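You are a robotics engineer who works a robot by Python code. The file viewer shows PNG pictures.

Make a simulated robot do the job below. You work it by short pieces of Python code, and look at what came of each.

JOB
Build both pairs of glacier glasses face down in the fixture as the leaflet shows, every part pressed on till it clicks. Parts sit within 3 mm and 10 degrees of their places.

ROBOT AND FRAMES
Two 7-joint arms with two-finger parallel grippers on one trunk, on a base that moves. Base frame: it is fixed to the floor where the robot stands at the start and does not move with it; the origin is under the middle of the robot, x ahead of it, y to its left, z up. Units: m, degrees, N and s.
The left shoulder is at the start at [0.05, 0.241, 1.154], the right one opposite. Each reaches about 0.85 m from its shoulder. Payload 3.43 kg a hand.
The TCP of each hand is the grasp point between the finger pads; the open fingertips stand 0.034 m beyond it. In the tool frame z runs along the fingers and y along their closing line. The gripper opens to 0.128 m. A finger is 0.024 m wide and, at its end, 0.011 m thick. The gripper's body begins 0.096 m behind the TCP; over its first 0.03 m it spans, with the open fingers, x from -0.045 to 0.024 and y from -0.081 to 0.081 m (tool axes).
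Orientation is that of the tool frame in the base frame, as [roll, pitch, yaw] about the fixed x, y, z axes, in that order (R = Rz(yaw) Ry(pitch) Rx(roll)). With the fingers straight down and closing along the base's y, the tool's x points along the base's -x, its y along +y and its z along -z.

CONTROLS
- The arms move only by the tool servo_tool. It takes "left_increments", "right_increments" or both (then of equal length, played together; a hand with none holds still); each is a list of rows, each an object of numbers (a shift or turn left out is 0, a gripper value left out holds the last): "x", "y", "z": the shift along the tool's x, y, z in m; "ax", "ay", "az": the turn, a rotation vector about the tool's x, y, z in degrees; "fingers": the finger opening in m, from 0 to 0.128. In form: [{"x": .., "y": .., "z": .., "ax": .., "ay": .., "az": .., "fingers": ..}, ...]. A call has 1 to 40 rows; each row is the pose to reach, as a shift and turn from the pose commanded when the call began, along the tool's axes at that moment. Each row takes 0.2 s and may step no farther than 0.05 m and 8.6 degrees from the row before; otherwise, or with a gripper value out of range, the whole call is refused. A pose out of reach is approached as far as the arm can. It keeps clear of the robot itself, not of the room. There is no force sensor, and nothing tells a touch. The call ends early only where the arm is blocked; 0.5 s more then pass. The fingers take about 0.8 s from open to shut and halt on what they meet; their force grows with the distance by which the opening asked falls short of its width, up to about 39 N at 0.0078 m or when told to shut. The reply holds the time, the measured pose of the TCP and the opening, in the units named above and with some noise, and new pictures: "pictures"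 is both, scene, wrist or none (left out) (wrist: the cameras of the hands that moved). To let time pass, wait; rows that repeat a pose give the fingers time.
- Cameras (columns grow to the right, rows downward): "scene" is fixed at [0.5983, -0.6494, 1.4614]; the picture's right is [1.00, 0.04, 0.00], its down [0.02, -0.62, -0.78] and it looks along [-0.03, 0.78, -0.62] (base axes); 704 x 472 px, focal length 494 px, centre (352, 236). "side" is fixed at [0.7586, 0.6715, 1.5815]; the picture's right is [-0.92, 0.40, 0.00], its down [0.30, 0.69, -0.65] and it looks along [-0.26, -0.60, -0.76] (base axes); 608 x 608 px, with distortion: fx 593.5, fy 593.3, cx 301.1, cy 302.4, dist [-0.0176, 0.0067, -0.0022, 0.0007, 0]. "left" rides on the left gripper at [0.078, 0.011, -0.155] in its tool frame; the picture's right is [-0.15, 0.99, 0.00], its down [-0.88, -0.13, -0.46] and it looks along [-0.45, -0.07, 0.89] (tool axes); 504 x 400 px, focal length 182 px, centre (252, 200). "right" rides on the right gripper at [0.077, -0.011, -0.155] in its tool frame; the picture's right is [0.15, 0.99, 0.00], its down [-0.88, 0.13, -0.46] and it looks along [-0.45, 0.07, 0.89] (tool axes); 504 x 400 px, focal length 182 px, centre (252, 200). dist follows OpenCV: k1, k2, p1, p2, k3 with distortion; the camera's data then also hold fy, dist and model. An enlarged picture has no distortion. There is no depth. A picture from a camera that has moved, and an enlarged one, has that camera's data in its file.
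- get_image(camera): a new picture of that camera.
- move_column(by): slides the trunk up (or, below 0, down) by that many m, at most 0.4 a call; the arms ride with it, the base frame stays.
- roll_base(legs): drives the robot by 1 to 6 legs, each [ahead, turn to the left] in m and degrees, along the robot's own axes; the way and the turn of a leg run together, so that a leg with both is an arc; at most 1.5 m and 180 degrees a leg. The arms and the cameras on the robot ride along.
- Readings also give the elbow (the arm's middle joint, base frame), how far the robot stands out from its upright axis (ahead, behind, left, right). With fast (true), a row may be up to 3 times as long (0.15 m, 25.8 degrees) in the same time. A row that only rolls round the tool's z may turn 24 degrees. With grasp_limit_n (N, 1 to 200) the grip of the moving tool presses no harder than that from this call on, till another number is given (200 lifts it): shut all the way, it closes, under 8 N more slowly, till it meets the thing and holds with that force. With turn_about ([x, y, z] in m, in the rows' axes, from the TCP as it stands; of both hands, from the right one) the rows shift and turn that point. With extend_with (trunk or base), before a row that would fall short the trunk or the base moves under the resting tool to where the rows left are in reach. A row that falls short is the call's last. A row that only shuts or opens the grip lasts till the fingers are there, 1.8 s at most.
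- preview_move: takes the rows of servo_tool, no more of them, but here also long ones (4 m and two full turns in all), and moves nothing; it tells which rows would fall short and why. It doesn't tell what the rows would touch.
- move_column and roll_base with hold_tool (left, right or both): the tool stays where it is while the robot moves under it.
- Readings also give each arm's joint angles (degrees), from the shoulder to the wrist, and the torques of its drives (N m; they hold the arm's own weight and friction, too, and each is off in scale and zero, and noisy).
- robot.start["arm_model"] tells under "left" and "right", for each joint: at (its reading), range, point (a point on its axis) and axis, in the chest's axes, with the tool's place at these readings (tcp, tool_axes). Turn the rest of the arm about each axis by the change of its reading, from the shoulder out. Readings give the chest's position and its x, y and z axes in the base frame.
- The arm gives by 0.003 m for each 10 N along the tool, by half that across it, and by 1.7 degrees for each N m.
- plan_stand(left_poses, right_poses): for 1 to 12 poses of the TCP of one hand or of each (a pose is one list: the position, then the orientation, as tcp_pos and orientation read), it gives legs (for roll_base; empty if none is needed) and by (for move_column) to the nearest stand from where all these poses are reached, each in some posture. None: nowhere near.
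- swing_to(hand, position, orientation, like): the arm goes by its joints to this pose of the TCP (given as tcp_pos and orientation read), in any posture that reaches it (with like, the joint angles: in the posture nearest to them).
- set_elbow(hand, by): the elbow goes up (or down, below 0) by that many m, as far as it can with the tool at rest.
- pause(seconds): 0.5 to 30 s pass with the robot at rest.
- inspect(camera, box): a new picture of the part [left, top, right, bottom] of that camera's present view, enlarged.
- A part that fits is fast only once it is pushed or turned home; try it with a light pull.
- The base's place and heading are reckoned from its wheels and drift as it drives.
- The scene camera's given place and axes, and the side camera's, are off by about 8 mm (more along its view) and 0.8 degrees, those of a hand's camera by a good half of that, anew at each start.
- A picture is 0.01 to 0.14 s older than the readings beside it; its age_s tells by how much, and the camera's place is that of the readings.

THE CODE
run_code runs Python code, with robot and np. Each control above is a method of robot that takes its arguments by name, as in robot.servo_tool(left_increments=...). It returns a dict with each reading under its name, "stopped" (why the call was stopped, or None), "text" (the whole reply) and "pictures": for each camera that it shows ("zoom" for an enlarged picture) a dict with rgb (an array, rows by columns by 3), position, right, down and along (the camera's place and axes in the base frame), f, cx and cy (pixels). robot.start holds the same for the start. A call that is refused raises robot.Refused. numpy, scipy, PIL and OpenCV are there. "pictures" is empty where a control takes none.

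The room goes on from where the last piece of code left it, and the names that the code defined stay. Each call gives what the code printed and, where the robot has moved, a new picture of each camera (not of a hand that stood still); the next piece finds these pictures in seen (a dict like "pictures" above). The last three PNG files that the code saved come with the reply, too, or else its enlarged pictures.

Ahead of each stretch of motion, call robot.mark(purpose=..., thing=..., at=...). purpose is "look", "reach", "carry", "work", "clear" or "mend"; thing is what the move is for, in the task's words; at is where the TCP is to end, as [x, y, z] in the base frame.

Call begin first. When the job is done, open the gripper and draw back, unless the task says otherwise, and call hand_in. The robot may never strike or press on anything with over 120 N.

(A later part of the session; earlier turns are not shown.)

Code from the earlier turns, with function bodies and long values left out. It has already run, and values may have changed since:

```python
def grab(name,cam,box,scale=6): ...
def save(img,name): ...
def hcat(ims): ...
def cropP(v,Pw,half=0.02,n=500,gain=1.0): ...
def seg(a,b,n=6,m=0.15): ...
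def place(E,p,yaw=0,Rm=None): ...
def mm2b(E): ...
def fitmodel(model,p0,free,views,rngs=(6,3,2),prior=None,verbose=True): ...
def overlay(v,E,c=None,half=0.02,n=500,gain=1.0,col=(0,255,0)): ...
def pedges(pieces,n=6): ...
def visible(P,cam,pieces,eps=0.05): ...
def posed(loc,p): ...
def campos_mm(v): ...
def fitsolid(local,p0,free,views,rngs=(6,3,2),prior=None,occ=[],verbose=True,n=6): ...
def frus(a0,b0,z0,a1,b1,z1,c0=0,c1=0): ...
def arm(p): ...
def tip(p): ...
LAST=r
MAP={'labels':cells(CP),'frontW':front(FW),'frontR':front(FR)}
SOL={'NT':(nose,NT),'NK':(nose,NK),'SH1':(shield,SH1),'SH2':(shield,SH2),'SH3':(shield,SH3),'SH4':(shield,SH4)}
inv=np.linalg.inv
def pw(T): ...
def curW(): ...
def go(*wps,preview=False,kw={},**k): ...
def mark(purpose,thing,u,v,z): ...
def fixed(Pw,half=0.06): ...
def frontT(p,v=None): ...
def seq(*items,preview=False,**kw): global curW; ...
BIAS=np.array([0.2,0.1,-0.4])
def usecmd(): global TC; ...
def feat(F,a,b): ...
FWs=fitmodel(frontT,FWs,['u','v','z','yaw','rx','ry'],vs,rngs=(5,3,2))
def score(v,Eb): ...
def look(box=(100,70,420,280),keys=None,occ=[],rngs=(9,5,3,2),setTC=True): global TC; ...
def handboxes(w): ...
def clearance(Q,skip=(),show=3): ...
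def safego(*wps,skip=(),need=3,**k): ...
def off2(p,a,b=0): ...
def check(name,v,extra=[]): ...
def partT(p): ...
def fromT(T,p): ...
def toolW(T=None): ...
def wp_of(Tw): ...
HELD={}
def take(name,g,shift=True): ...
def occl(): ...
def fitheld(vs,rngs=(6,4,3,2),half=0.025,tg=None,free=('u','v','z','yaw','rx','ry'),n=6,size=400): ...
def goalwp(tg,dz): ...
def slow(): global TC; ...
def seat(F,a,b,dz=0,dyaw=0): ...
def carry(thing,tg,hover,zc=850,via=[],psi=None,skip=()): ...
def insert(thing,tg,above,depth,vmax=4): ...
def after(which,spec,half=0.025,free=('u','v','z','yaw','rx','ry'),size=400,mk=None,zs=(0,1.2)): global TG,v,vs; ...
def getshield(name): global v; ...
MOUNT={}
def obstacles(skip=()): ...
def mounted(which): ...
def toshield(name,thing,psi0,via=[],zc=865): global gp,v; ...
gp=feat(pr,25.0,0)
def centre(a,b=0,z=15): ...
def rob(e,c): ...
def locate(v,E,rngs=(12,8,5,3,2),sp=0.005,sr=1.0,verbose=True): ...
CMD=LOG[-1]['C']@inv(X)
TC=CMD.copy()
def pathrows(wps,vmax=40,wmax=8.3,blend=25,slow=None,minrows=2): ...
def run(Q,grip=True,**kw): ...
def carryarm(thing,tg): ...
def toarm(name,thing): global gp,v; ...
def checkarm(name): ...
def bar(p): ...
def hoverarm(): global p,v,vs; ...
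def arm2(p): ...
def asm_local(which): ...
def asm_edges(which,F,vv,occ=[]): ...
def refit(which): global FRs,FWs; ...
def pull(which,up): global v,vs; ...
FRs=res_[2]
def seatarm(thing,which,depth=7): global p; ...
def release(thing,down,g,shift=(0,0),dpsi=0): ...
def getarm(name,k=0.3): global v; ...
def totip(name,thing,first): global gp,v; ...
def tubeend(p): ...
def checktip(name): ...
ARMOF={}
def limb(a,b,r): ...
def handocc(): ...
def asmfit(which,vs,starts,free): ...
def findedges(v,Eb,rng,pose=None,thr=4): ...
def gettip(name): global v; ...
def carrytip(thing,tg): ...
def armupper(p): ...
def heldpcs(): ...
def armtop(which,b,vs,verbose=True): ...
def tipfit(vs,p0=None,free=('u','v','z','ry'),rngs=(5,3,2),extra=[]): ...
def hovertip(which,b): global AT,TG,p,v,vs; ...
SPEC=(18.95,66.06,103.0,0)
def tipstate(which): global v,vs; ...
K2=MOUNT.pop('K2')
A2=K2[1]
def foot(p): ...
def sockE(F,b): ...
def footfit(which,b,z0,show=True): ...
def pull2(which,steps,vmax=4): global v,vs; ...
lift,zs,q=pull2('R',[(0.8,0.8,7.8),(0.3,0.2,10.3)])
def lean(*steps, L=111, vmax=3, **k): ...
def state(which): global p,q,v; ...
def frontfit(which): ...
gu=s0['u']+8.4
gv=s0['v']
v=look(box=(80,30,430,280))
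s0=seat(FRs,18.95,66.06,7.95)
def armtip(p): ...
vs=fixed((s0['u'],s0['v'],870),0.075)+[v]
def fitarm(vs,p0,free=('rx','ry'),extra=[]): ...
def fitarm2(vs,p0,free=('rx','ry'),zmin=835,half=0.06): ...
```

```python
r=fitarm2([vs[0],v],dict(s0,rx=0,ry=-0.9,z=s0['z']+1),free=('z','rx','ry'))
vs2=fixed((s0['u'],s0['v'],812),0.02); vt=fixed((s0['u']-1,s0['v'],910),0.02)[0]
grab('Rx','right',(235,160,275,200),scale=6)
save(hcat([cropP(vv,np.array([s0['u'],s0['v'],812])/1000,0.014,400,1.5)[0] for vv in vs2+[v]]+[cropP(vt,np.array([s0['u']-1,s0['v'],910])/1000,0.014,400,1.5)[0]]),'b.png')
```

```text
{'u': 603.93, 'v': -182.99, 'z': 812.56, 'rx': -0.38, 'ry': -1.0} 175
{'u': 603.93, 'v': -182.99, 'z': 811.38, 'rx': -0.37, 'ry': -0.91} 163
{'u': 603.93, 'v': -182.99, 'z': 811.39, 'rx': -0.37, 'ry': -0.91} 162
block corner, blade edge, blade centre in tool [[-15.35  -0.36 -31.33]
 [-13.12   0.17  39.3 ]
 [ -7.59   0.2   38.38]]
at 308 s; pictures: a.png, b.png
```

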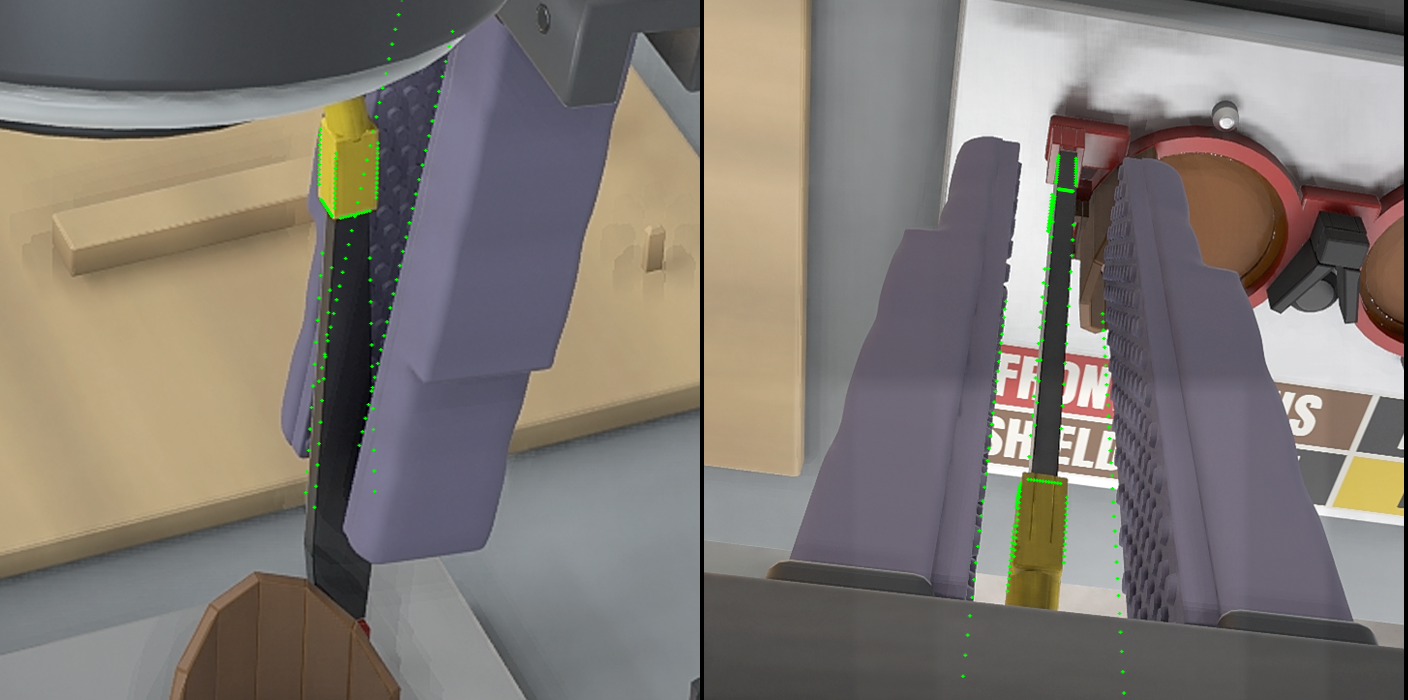

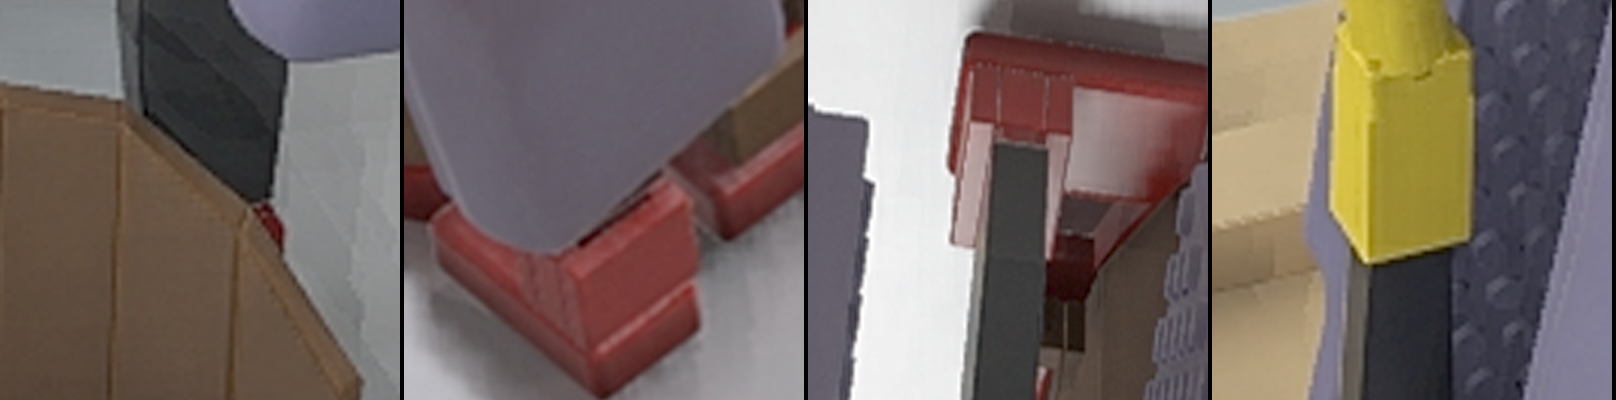

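```python
r=dict(r,z=811.9); SOL['K2']=(armtip,dict(r,yaw=FRs['yaw'])); TIPHELD=dict(HELD)
take('K2',0)
Rt=HELD['rel'][:3,:3]; yb=np.array([0,np.sign(Rt[1,1]),0.]); zb=Rt[:,2].copy(); zb[1]=0; zb/=np.linalg.norm(zb)
HELD['rel'][:3,:3]=np.stack([np.cross(yb,zb),yb,zb],1); HELD['rel'][1,3]=0
print(LAST['right_gripper_width'])
assert LAST['right_gripper_width']<0.0045
c=curW(); mark('mend','black arm',c[0],c[1],c[2]+7)
lean((0,0,6,0,0),(0,0,12,0,0.9),(0,0,6.8,0,0.9),L=29,vmax=5)
v=look(box=(80,30,430,280),setTC=False); refit('R'); s0=seat(FRs,18.95,66.06,7.95)
p=fromT(toolW()@HELD['rel'],HELD['p']); print('predicted',np.round([p[k]-s0[k] for k in 'uvz'],2),np.round([p['rx'],p['ry'],p['yaw']],2))
vs=fixed((s0['u'],s0['v'],870),0.075)+[v]
r=fitarm2([vs[0],v],p,free=('u','v','ry'))
vs2=fixed((s0['u'],s0['v'],815),0.02)
pcs=posed(foot(r),r); E_=pedges(pcs,10)
save(hcat([overlay(vv,np.vstack([E_[visible(E_[:,:3],campos_mm(vv),pcs)],sockE(FRs,66.06)]),(s0['u'],s0['v'],s0['z']+5),0.016,520,1.5) for vv in vs2+[v]]),'b.png')
print('fit - seat',np.round([r[k]-s0[k] for k in 'uvz'],2))
```

```text
grip 0 t 308.5 read [ 611.  -182.9  841.7   -0.1   -8.3 -179.3] w 0.0031 None
0.0031
t 310.1 rows 7 aim [ 612.1 -182.5  847.6 -179.3] read [ 612.  -184.7  847.5   -0.    -8.9 -179.2] w 0.0031 q [109.7, 70.5, -121.9, 111.6, -81.4, 80.8, 53.3] stopped: None
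R276 edges 406 seen at [ 612.6  -183.43  847.58    0.2    -9.   -179.34] vs cmd [ 0.55 -0.52  0.38  0.2  -0.1   0.16]
front R {'u': 586.08, 'v': -248.96, 'z': 802.97, 'yaw': -0.1, 'rx': -0.09, 'ry': -0.02} edges 493/768
predicted [-0.56 -0.69  7.99] [-0.2  -0.41  0.69]
{'u': 604.74, 'v': -183.18, 'z': 818.78, 'rx': 0.0, 'ry': -0.28} 126
{'u': 604.74, 'v': -183.18, 'z': 818.78, 'rx': 0.0, 'ry': -0.28} 126
{'u': 604.65, 'v': -184.02, 'z': 818.78, 'rx': -0.5, 'ry': -0.21} 124
block corner, blade edge, blade centre in tool [[-14.88  -0.12 -30.74]
 [-12.81  -0.35  39.9 ]
 [ -7.28  -0.35  39.  ]]
fit - seat [-0.4  -0.25  7.99]
at 310 s; pictures: scene, right, side, a.png, b.png
```

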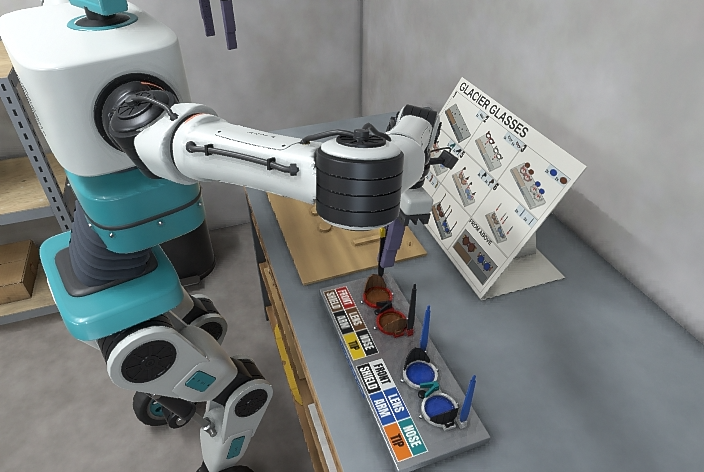

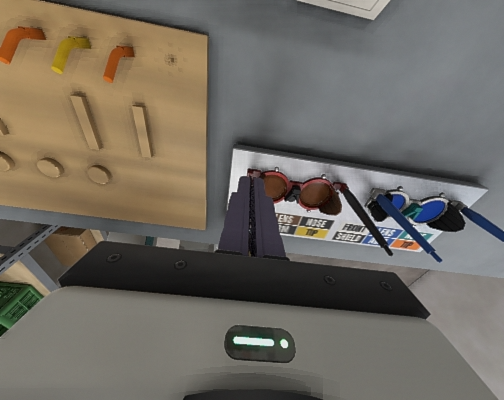

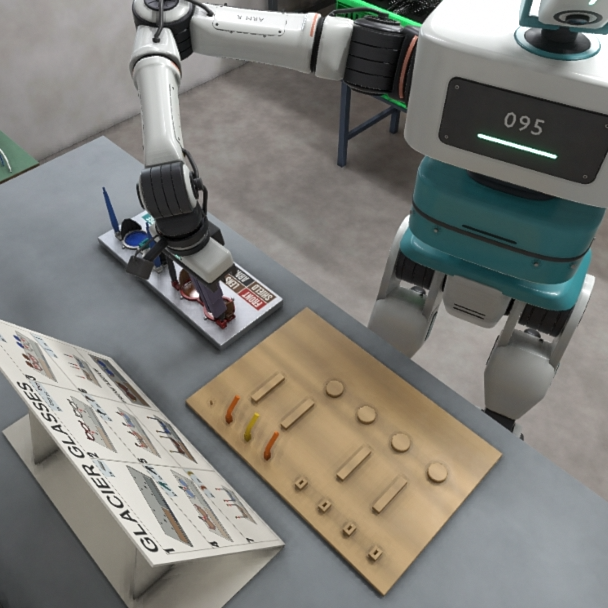

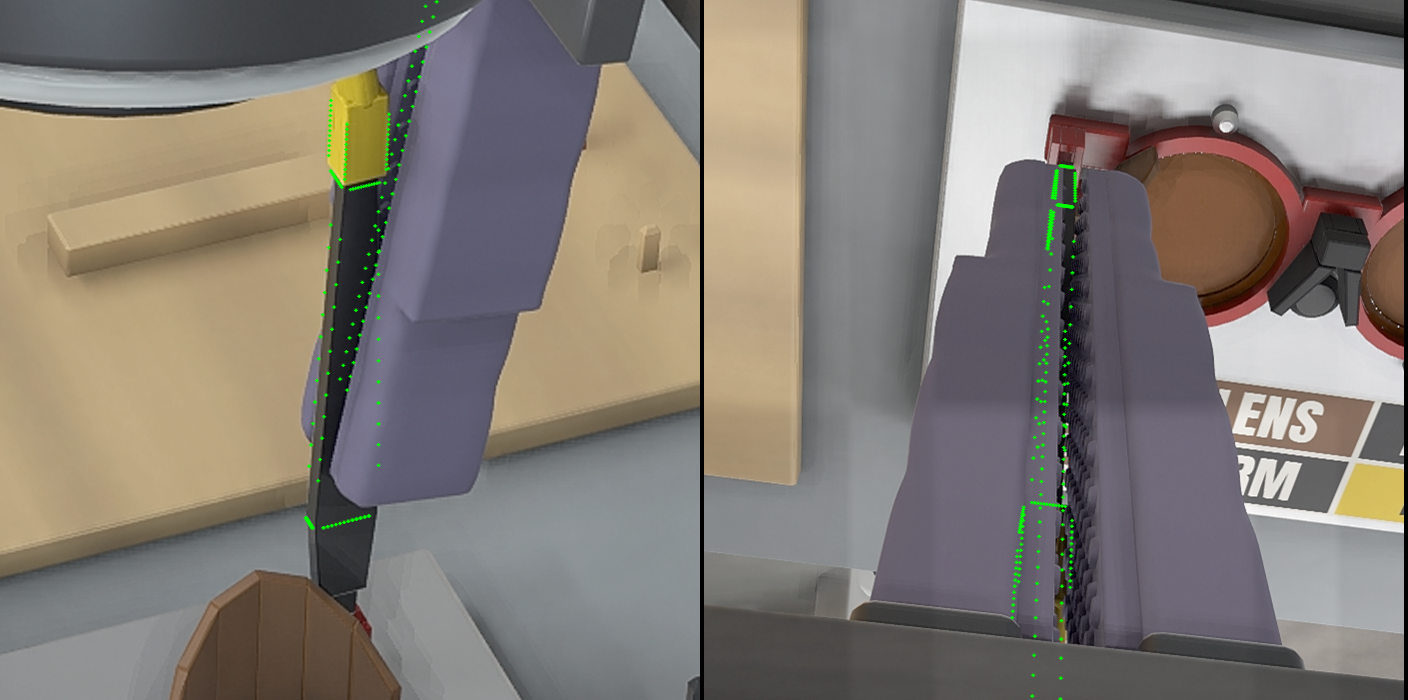

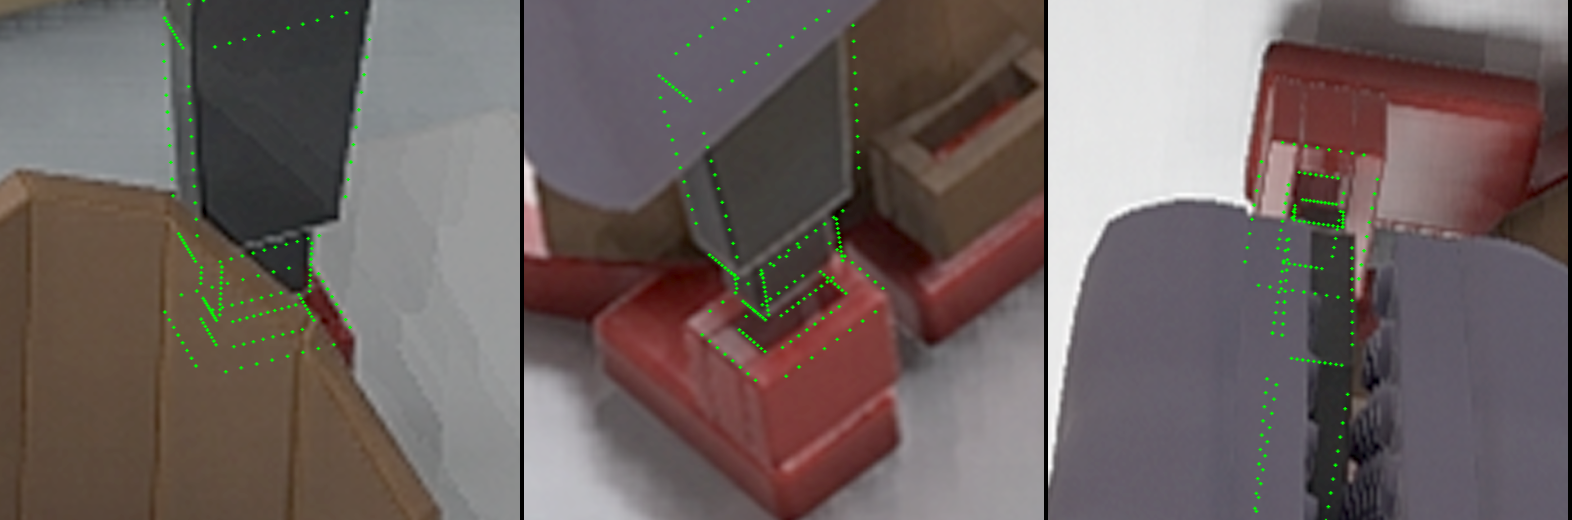

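```python
v=look(box=(80,30,430,280),setTC=False)
r2,s0=footfit('R',66.06,8.7)
p=fromT(toolW()@HELD['rel'],HELD['p']); print('predicted',np.round([p[k]-s0[k] for k in 'uvz'],2), pw(CMD))
```

```text
R280 edges 471 seen at [ 612.66 -183.28  847.82    0.18   -8.97 -179.34] vs cmd [ 0.61 -0.38  0.62  0.18 -0.07  0.16]
foot - seat [-0.09 -0.14  8.8 ] 130
foot - seat [-0.2  -0.4   8.44] 127
foot - seat [-0.19 -0.38  8.46] 127
foot - seat [-0.12 -0.21  8.7 ] 127
predicted [-0.48 -0.54  8.23] [ 612.0478 -182.902   847.2031    0.0002   -8.9    -179.5015]
at 310 s; pictures: a.png
```

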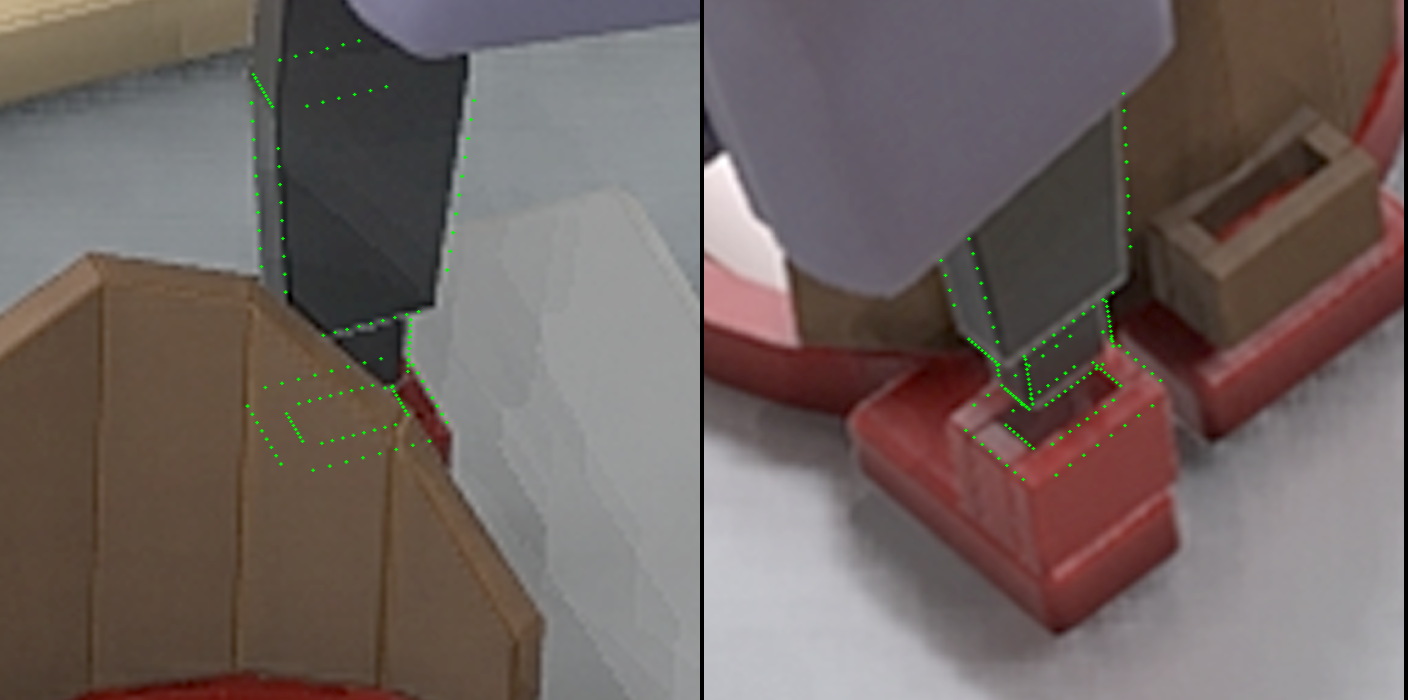

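```python
p=fromT(toolW()@HELD['rel'],HELD['p']); p=dict(p,u=s0['u']-0.2,v=s0['v']-0.35,z=s0['z']+8.5); HELD['rel']=inv(toolW())@partT(p)
def astate(which):
    global v,q,p
    v=look(box=(80,30,430,280),setTC=False); q,vsf=frontfit(which); T=partT(q)
    s=(T@[18.95,SPEC[1],7.95,1])[:3]; p=fromT(toolW()@HELD['rel'],HELD['p']); t=np.array([p[k] for k in 'uvz'])
    print('socket',np.round(s,2),'arm - socket',np.round(t-s,2),'arm rx %.2f ry %.2f yaw %.2f'%(p['rx'],p['ry'],p['yaw']))
    vs2=fixed((s[0],s[1],812),0.02); save(hcat([cropP(vv,np.array([s[0],s[1],812])/1000,0.014,400,1.5)[0] for vv in vs2+[v]]),'a.png')
c=curW(); mark('work','black arm',c[0],c[1],c[2]-8.5)
lean((0,-0.1,-1.8,0,0.15,-0.6),(0,-0.1,-10.6,0,0.15,-0.7),L=29,vmax=2.5)
astate('R')
```

```text
t 312.0 rows 8 aim [ 612.2 -182.6  837.  -180. ] read [ 612.5 -182.5  839.5    0.3   -9.4  179.9] w 0.0031 q [108.3, 69.9, -122.1, 110.7, -81.5, 79.6, 53.6] stopped: None
R282 edges 382 seen at [ 612.26 -182.64  839.1     0.22   -9.52  179.86] vs cmd [ 0.06  0.38  2.5   0.23 -0.47  0.06]
front {'u': 585.92, 'v': -248.67, 'z': 803.24, 'yaw': 0.69, 'rx': -0.49, 'ry': 0.35} 448 707
socket [ 604.12 -182.32  810.5 ] arm - socket [ 0.15 -0.23  0.14] arm rx -0.22 ry 0.11 yaw -0.10
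at 312 s; pictures: scene, right, side, a.png
```

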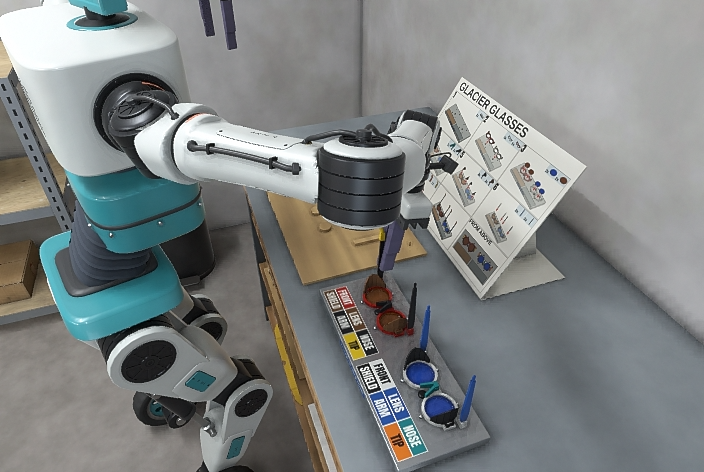

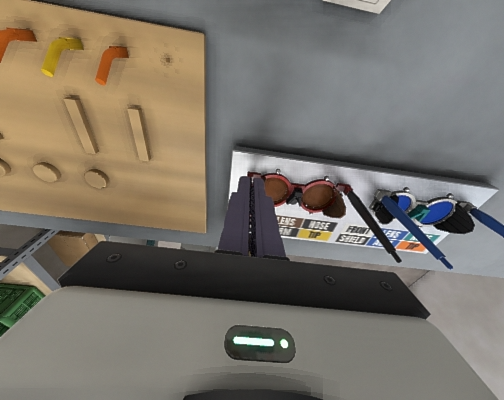

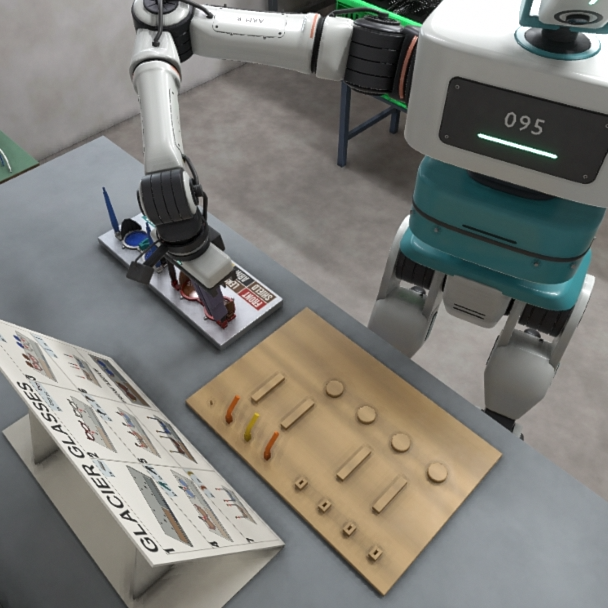

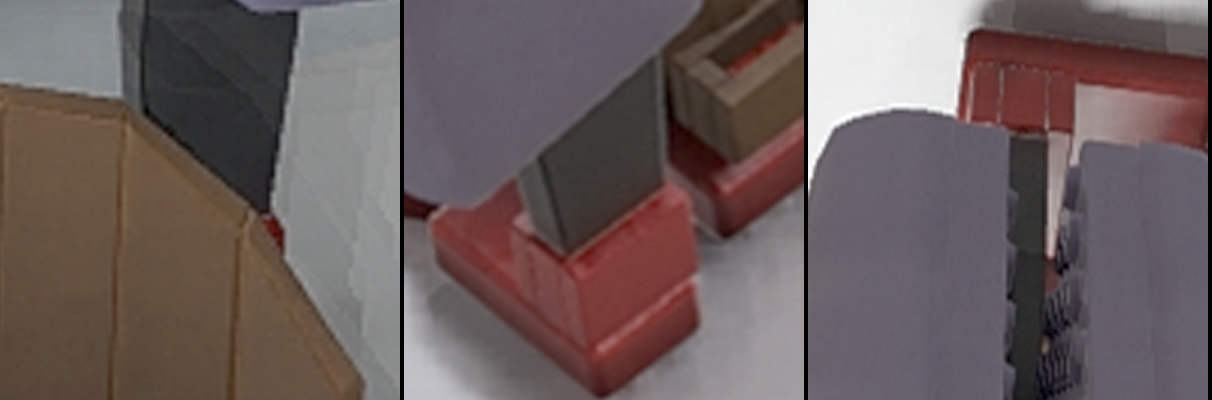

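```python
lean((0.6,0,-3.0,-0.2,-0.4,0.2),L=29,vmax=3)
astate('R')
```

```text
t 312.9 rows 4 aim [ 612.6 -182.5  834.  -179.8] read [ 612.3 -182.2  839.6    0.1   -9.1  179.8] w 0.0031 q [108.3, 70.2, -122.0, 111.2, -82.0, 79.5, 53.9] stopped: None
R285 edges 395 seen at [ 612.18 -182.61  838.92    0.24   -9.14  179.88] vs cmd [-0.44  0.31  5.31  0.04 -0.49 -0.12]
front {'u': 586.03, 'v': -248.68, 'z': 803.36, 'yaw': 0.6, 'rx': -0.67, 'ry': 0.24} 456 712
socket [ 604.31 -182.33  810.46] arm - socket [ 0.07 -0.2  -0.05] arm rx -0.24 ry -0.27 yaw -0.08
at 313 s; pictures: scene, side, a.png
```

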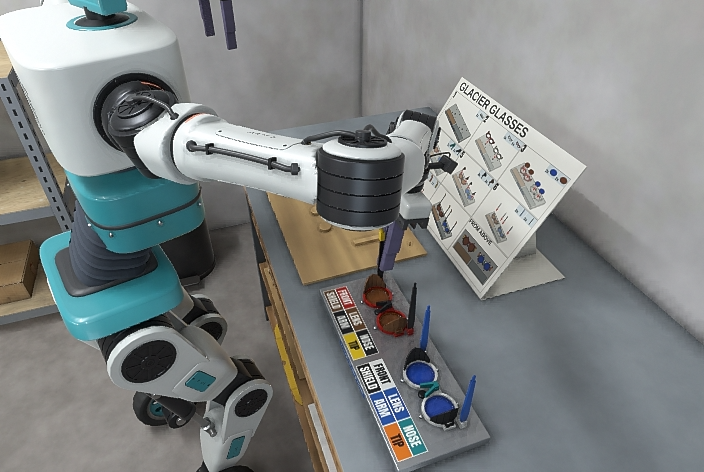

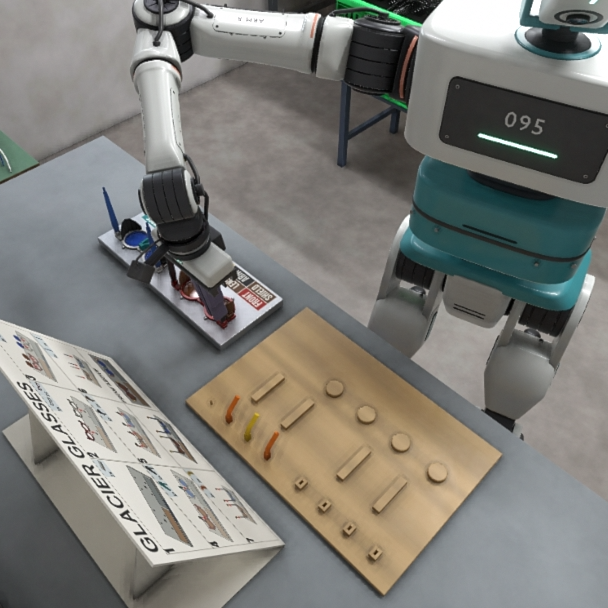

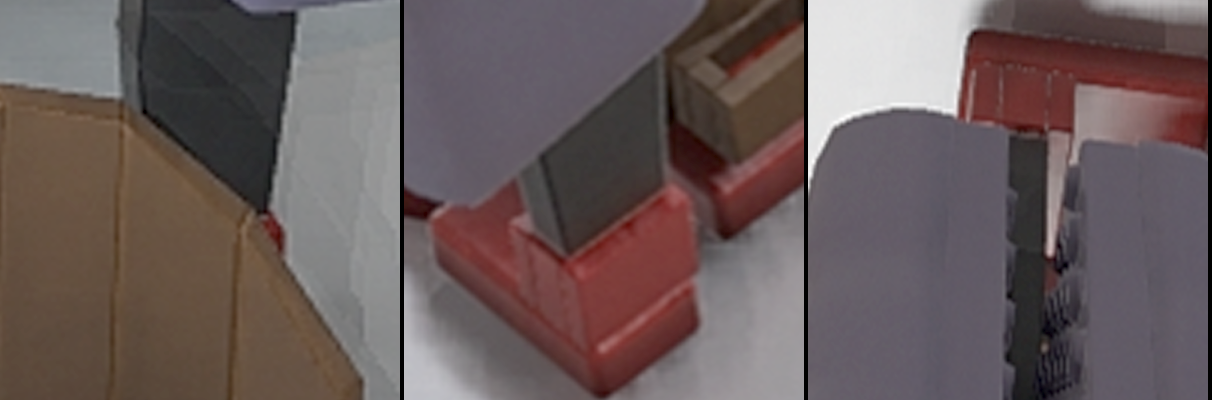

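```python
lean((0.25,0,-3.3,-0.25,0.25,0),L=29,vmax=3)
astate('R')
```

```text
t 314.1 rows 4 aim [ 612.9 -182.4  830.7 -179.8] read [ 612.6 -182.8  838.5    0.6   -9.7 -180. ] w 0.0031 q [107.9, 69.2, -121.9, 110.0, -81.2, 79.9, 53.4] stopped: None
R288 edges 386 seen at [ 612.92 -182.22  838.76    0.57   -9.9   179.99] vs cmd [-0.1   0.58  8.46  0.12 -1.   -0.01]
front {'u': 586.17, 'v': -248.59, 'z': 803.85, 'yaw': 0.58, 'rx': -1.11, 'ry': 0.77} 449 691
socket [ 604.53 -182.2   810.27] arm - socket [ 0.22 -0.13  0.09] arm rx -0.56 ry 0.49 yaw 0.08
at 314 s; pictures: scene, side, a.png
```

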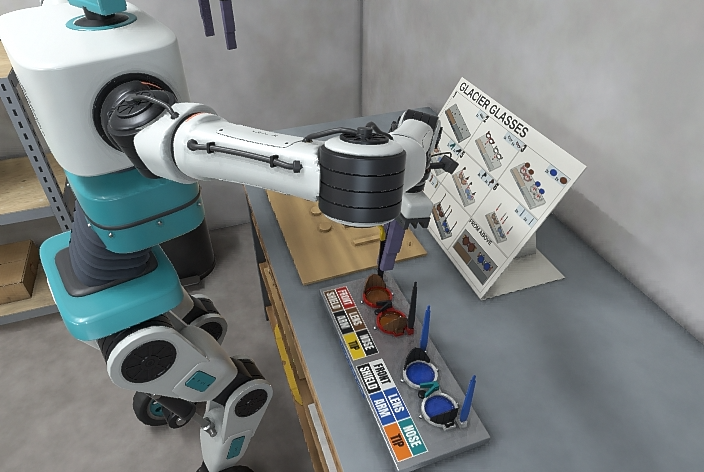

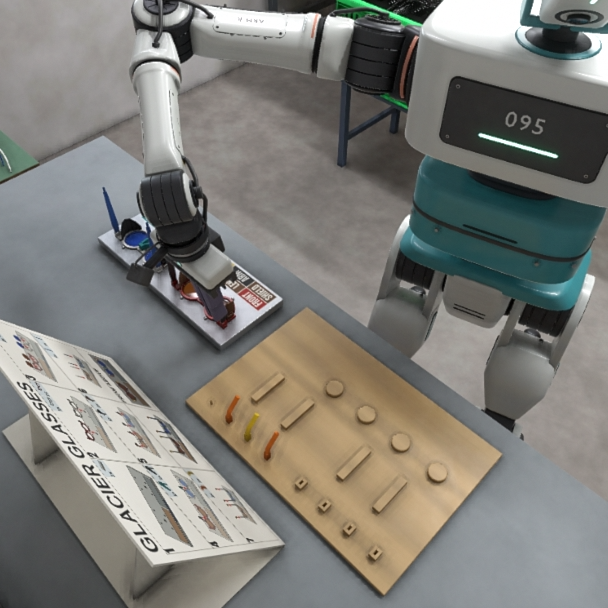

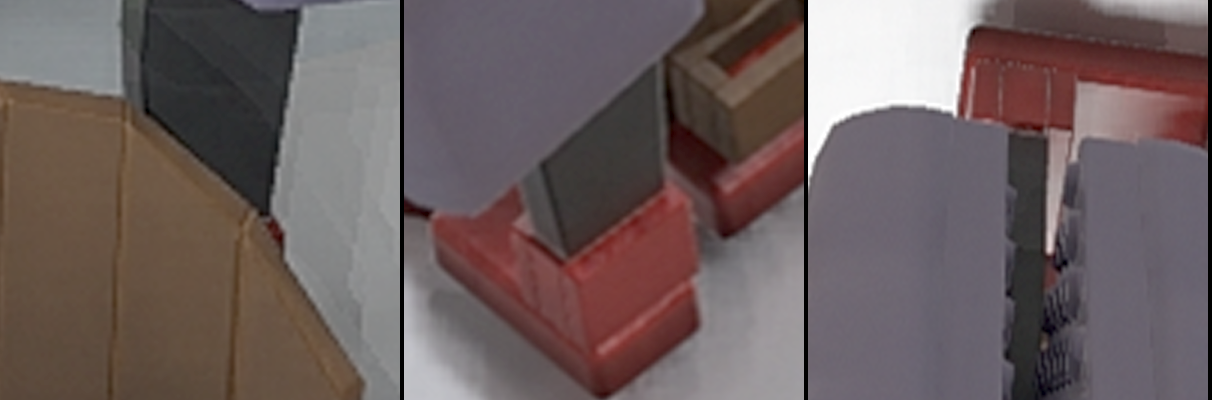

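```python
c=curW(); mark('work','black arm',c[0]-1.3,c[1]-0.5,c[2]+11)
lean((-1.15,0.1,8.7,0.2,0.4,0),(-1.6,-0.5,11.0,0.3,0.45,0),L=29,vmax=4)
astate('R')
```

```text
t 315.4 rows 6 aim [ 611.6 -183.1  841.7 -179.8] read [ 613.1 -184.2  841.8    0.    -9.8 -180. ] w 0.0031 q [108.3, 70.1, -121.5, 110.6, -81.2, 80.3, 53.3] stopped: None
R291 edges 364 seen at [ 612.91 -183.01  841.78    0.01   -9.76 -180.  ] vs cmd [ 1.35  0.43  0.47 -0.14 -0.41  0.01]
front {'u': 586.13, 'v': -248.75, 'z': 805.38, 'yaw': 0.53, 'rx': 0.03, 'ry': 0.4} 477 732
socket [ 604.53 -182.52  813.22] arm - socket [ 0.29 -0.3   0.13] arm rx -0.01 ry 0.35 yaw 0.00
at 315 s; pictures: scene, side, a.png
```

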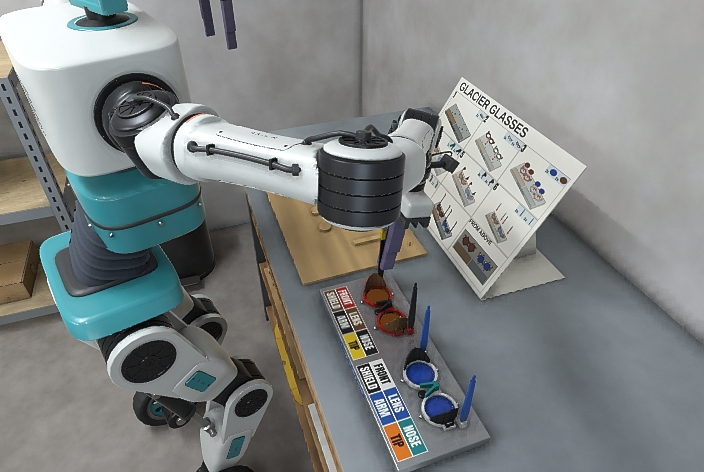

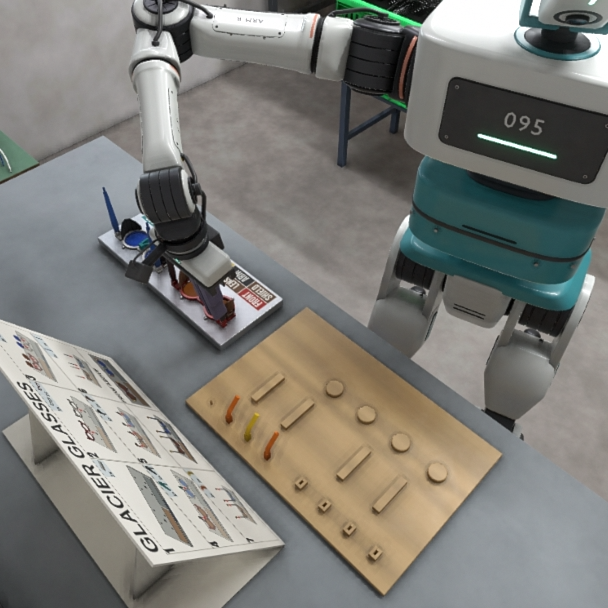

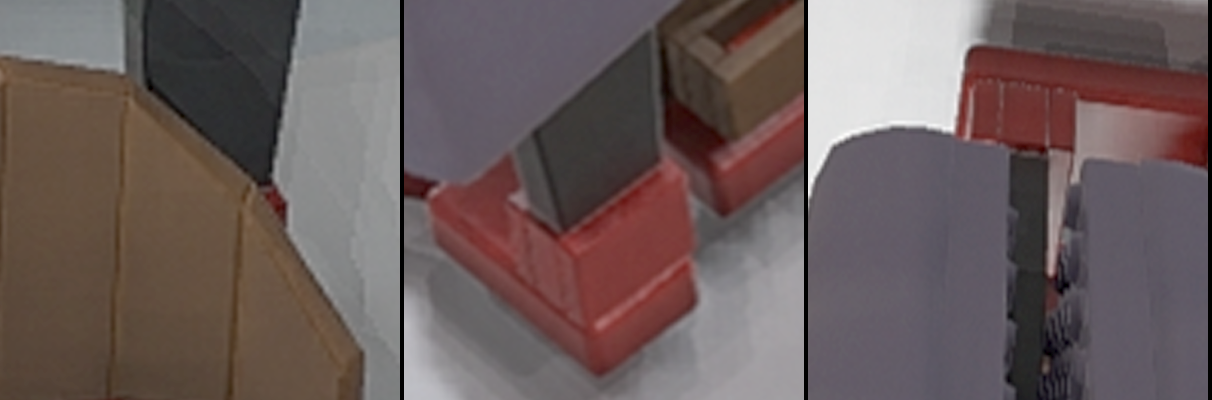

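```python
c=curW(); mark('clear','black arm',c[0]+40,c[1],c[2]+25)
seq(([dict(u=c[0]-0.45,v=c[1]-1.45,z=c[2]-1.2,psi=c[3]-0.45,ru=c[4],rv=c[5]+0.3),dict(u=c[0]-0.45,v=c[1]-1.45,z=c[2]-2.5,psi=c[3]-0.45,ru=c[4],rv=c[5]+0.3)],dict(vmax=3,blend=0.5)),16)
astate('R')
MOUNT['K2']=K2; MOUNT['Y1']=(tip,TIPHELD['p'],'R',(18.95,66.06,103.0,0)); ARMOF['K2']='Y1'
```

```text
t 316.9 rows 5 aim [ 611.1 -184.5  839.2 -180.2] read [ 612.1 -185.9  839.     0.2   -9.1  179.5] w 0.0158 q [108.0, 70.8, -121.7, 111.4, -82.2, 79.8, 54.1] stopped: None
R294 edges 350 seen at [ 611.36 -185.06  838.54    0.18   -9.23  179.48] vs cmd [ 0.23 -0.18 -0.26  0.04 -0.18 -0.07]
front {'u': 584.45, 'v': -250.49, 'z': 802.96, 'yaw': 0.03, 'rx': -0.08, 'ry': -0.0} 455 706
socket [ 603.37 -184.41  810.81] arm - socket [ 0.15 -0.49 -0.77] arm rx -0.18 ry -0.18 yaw -0.49
at 317 s; pictures: scene, right, side, a.png
```

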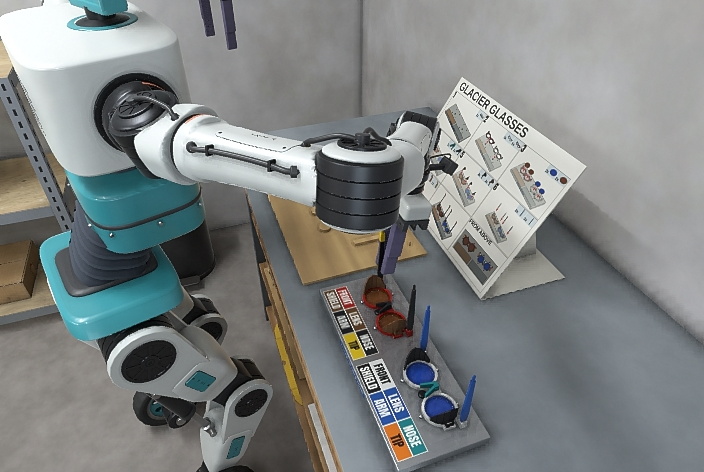

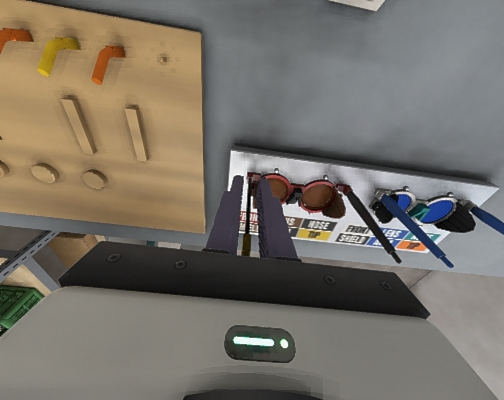

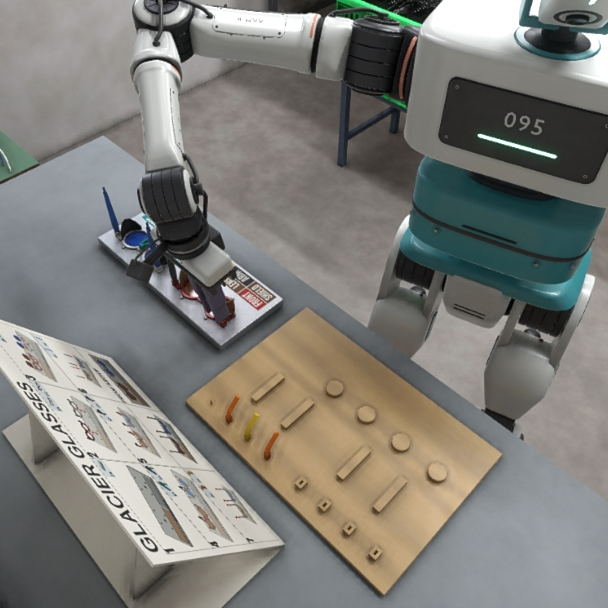

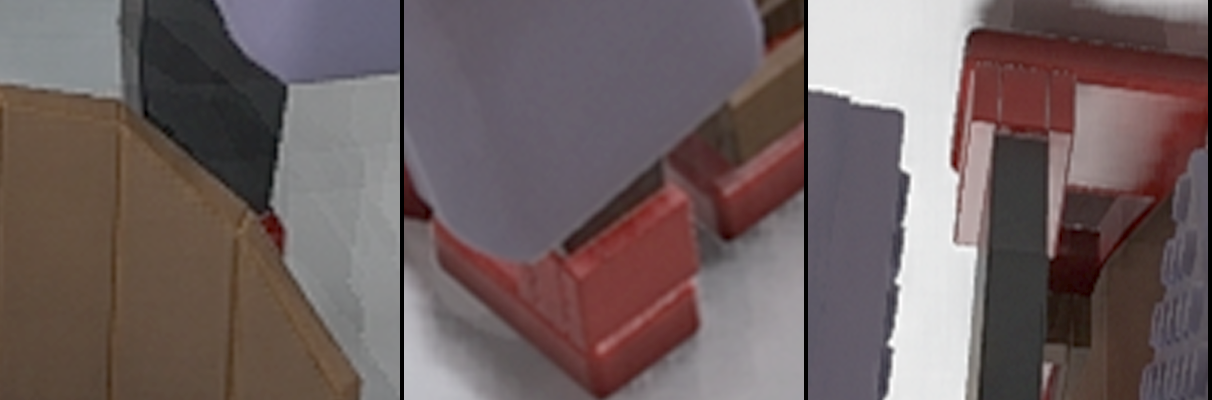

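```python
FRs=dict(q); MAP['seatR']=frontT(FRs); GO=1.5
def totip(name,thing,first):
    global v,gp
    p=SOL[name][1]; gp=np.array([p['u']-GO,p['v']]); usecmd(); mark('reach',thing,*gp,794.7); c=curW()
    W=[dict(u=c[0]+first[0],z=c[2]+first[1],ru=c[4],rv=c[5]*0.8,s=14),dict(u=gp[0]-12,v=gp[1]-8,z=885,psi=-180,g=16),dict(u=gp[0],v=gp[1],z=868),dict(z=843)]
    Q=pathrows(W,blend=22)
    own=[HELD['name']]+([ARMOF[HELD['name']]] if HELD['name'] in ARMOF else [])
    if clearance(Q,skip=own)<6: raise RuntimeError('close')
    if clearance(Q,skip=[k for k in list(SOL)+list(MOUNT) if k not in own],show=2)<2.5: raise RuntimeError('close2')
    run(Q,True)
    refit('R'); refit('W'); v=look(box=(80,30,430,280))
    return checktip(name)
ok=totip('O1','orange tip',(42,30)); print(ok)
```

```text
clear [('O1', (9.9, [712.0, -44.0, 843.0, -180.0])), ('mSH3', (12.1, [613.0, -185.0, 840.0, -180.0])), ('Y2', (20.5, [712.0, -44.0, 843.0, -180.0]))]
clear [('mK2', (5.6, [613.0, -185.0, 840.0, -180.0])), ('mY1', (6.2, [613.0, -185.0, 840.0, -180.0]))]
t 319.9 rows 13 aim [ 711.8  -44.1  843.  -180. ] read [712.5 -44.4 843.7   0.   -0.3 179.8] w 0.0158 q [103.7, 42.0, -117.8, 92.2, -79.7, 71.5, 62.5] stopped: None
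front R {'u': 584.47, 'v': -250.3, 'z': 802.84, 'yaw': 0.04, 'rx': 0.0, 'ry': 0.0} edges 362/499
front W {'u': 585.63, 'v': -430.01, 'z': 802.94, 'yaw': -0.13, 'rx': -0.09, 'ry': 0.05} edges 550/844
R299 edges 216 seen at [711.9  -43.93 843.39  -0.12  -0.41 179.72] vs cmd [ 0.33  0.23 -0.01 -0.12 -0.41 -0.28]
{'u': 713.03, 'v': -43.95} n 208 med 0.55
shift 0.27 hand off [3.88 0.02]
True
at 320 s; pictures: scene, right, side, a.png
```

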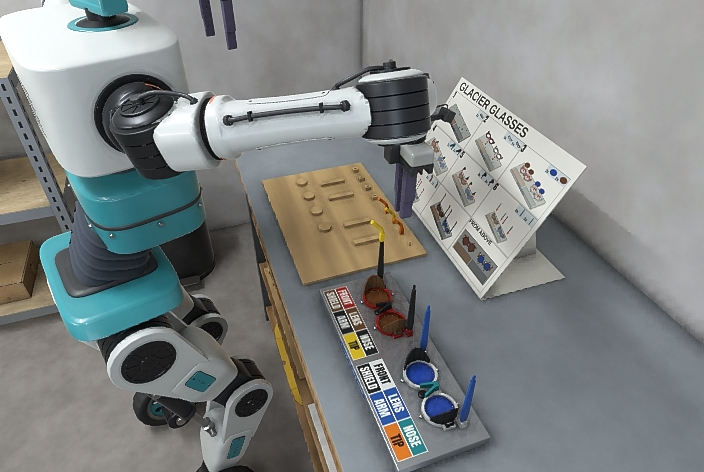

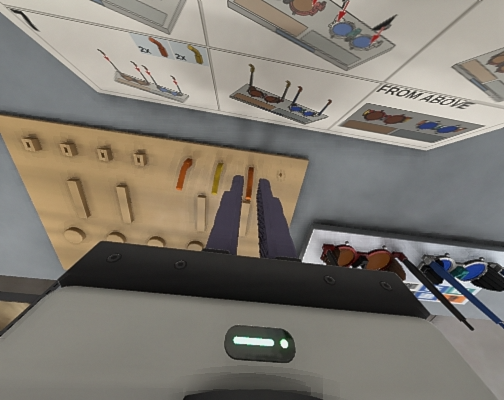

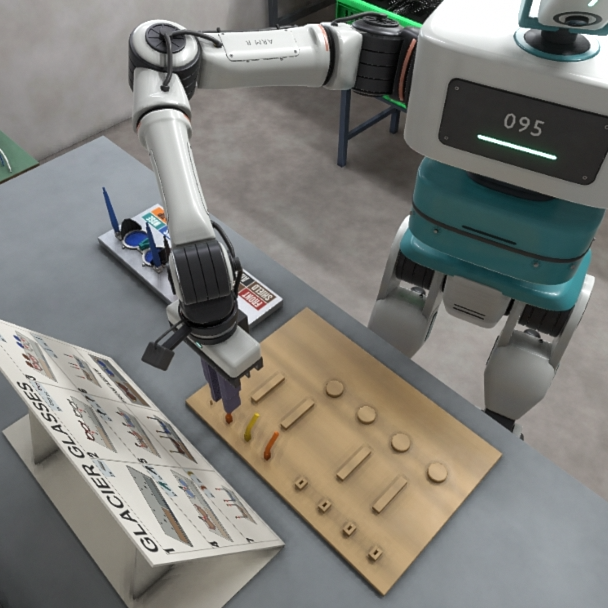

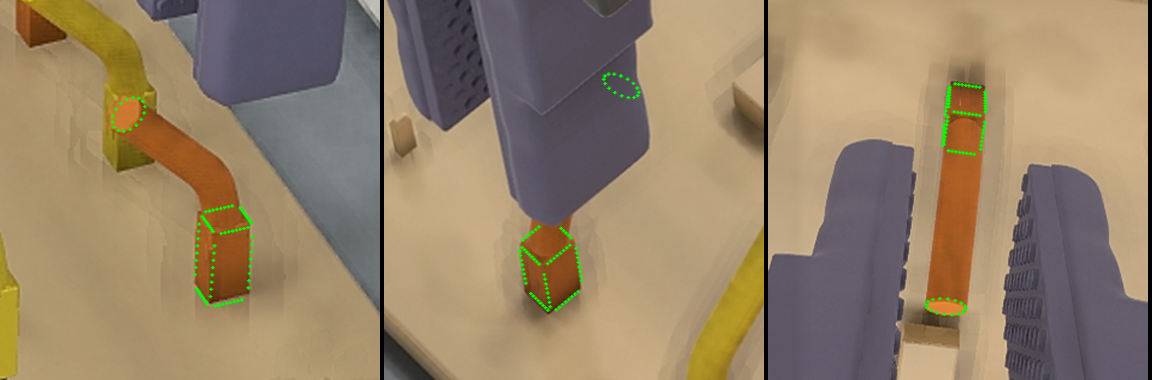

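```python
gettip('O1'); ARMOF['O1']='B2'
assert 0.0055<LAST['right_gripper_width']<0.0072
SPEC=(18.95,66.06,103.0,0); TG=seat(FWs,*SPEC); print(TG, np.round(HELD['rel'],3))
w=goalwp(TG,17); w0=goalwp(TG,0); mark('carry','orange tip',w0['u'],w0['v'],w0['z']); usecmd(); c=curW()
safego(dict(z=c[2]+45,ru=c[4],rv=c[5],s=12),dict(u=695,v=c[1]-40,z=905),dict(u=665,v=w['v']+30,z=w['z']+22),dict(w,z=w['z']+20),w,blend=22,need=5)
v=look(box=(80,30,430,280))
p,tg=tipstate('W')
```

```text
t 321.8 rows 8 aim [ 711.8  -44.1  794.7 -180.1] read [711.4 -44.4 794.4  -0.1  -0.3 179.8] w 0.0158 q [98.1, 40.8, -119.0, 90.2, -83.0, 66.5, 62.9] stopped: None
R301 edges 96 seen at [712.3  -44.13 794.59  -0.07  -0.41 179.82] vs cmd [ 0.66  0.1  -0.39 -0.11 -0.53 -0.18]
grip 0 t 322.6 read [711.3 -44.2 794.5   0.    0.1 179.8] w 0.0062 None
{'u': np.float64(604.7268945290396), 'v': np.float64(-363.9961162649122), 'z': 905.84, 'yaw': np.float64(-0.12879772835937242)} [[ 1.     0.    -0.007  1.033]
 [ 0.    -1.     0.     0.   ]
 [-0.007  0.    -1.    41.883]
 [ 0.     0.     0.     1.   ]]
clear [('mB2', (14.4, [604.0, -364.0, 931.0, -180.0])), ('Y2', (21.0, [712.0, -44.0, 797.0, -180.0])), ('bars', (35.4, [712.0, -44.0, 797.0, -180.0]))]
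t 326.7 rows 19 aim [ 603.8 -364.   930.7 -180.1] read [ 603.7 -365.2  931.8   -0.1   -0.4  179.8] w 0.0061 q [125.6, 102.1, -111.7, 110.2, -91.8, 105.3, 25.8] stopped: None
R302 edges 549 seen at [ 603.61 -364.04  931.1    -0.01   -0.44  179.88] vs cmd [ 0.06  0.05 -0.03 -0.01 -0.03  0.  ]
R303 edges 550 seen at [ 603.63 -364.03  931.1    -0.     -0.44  179.88] vs cmd [ 0.08  0.06 -0.03 -0.   -0.03  0.  ]
front W {'u': 585.65, 'v': -430.02, 'z': 802.95, 'yaw': -0.14, 'rx': -0.09, 'ry': 0.09} edges 622/985
tip - seat (by hand pose) [-0.17 -0.03 17.37]
at 327 s; pictures: scene, right, side, a.png
```

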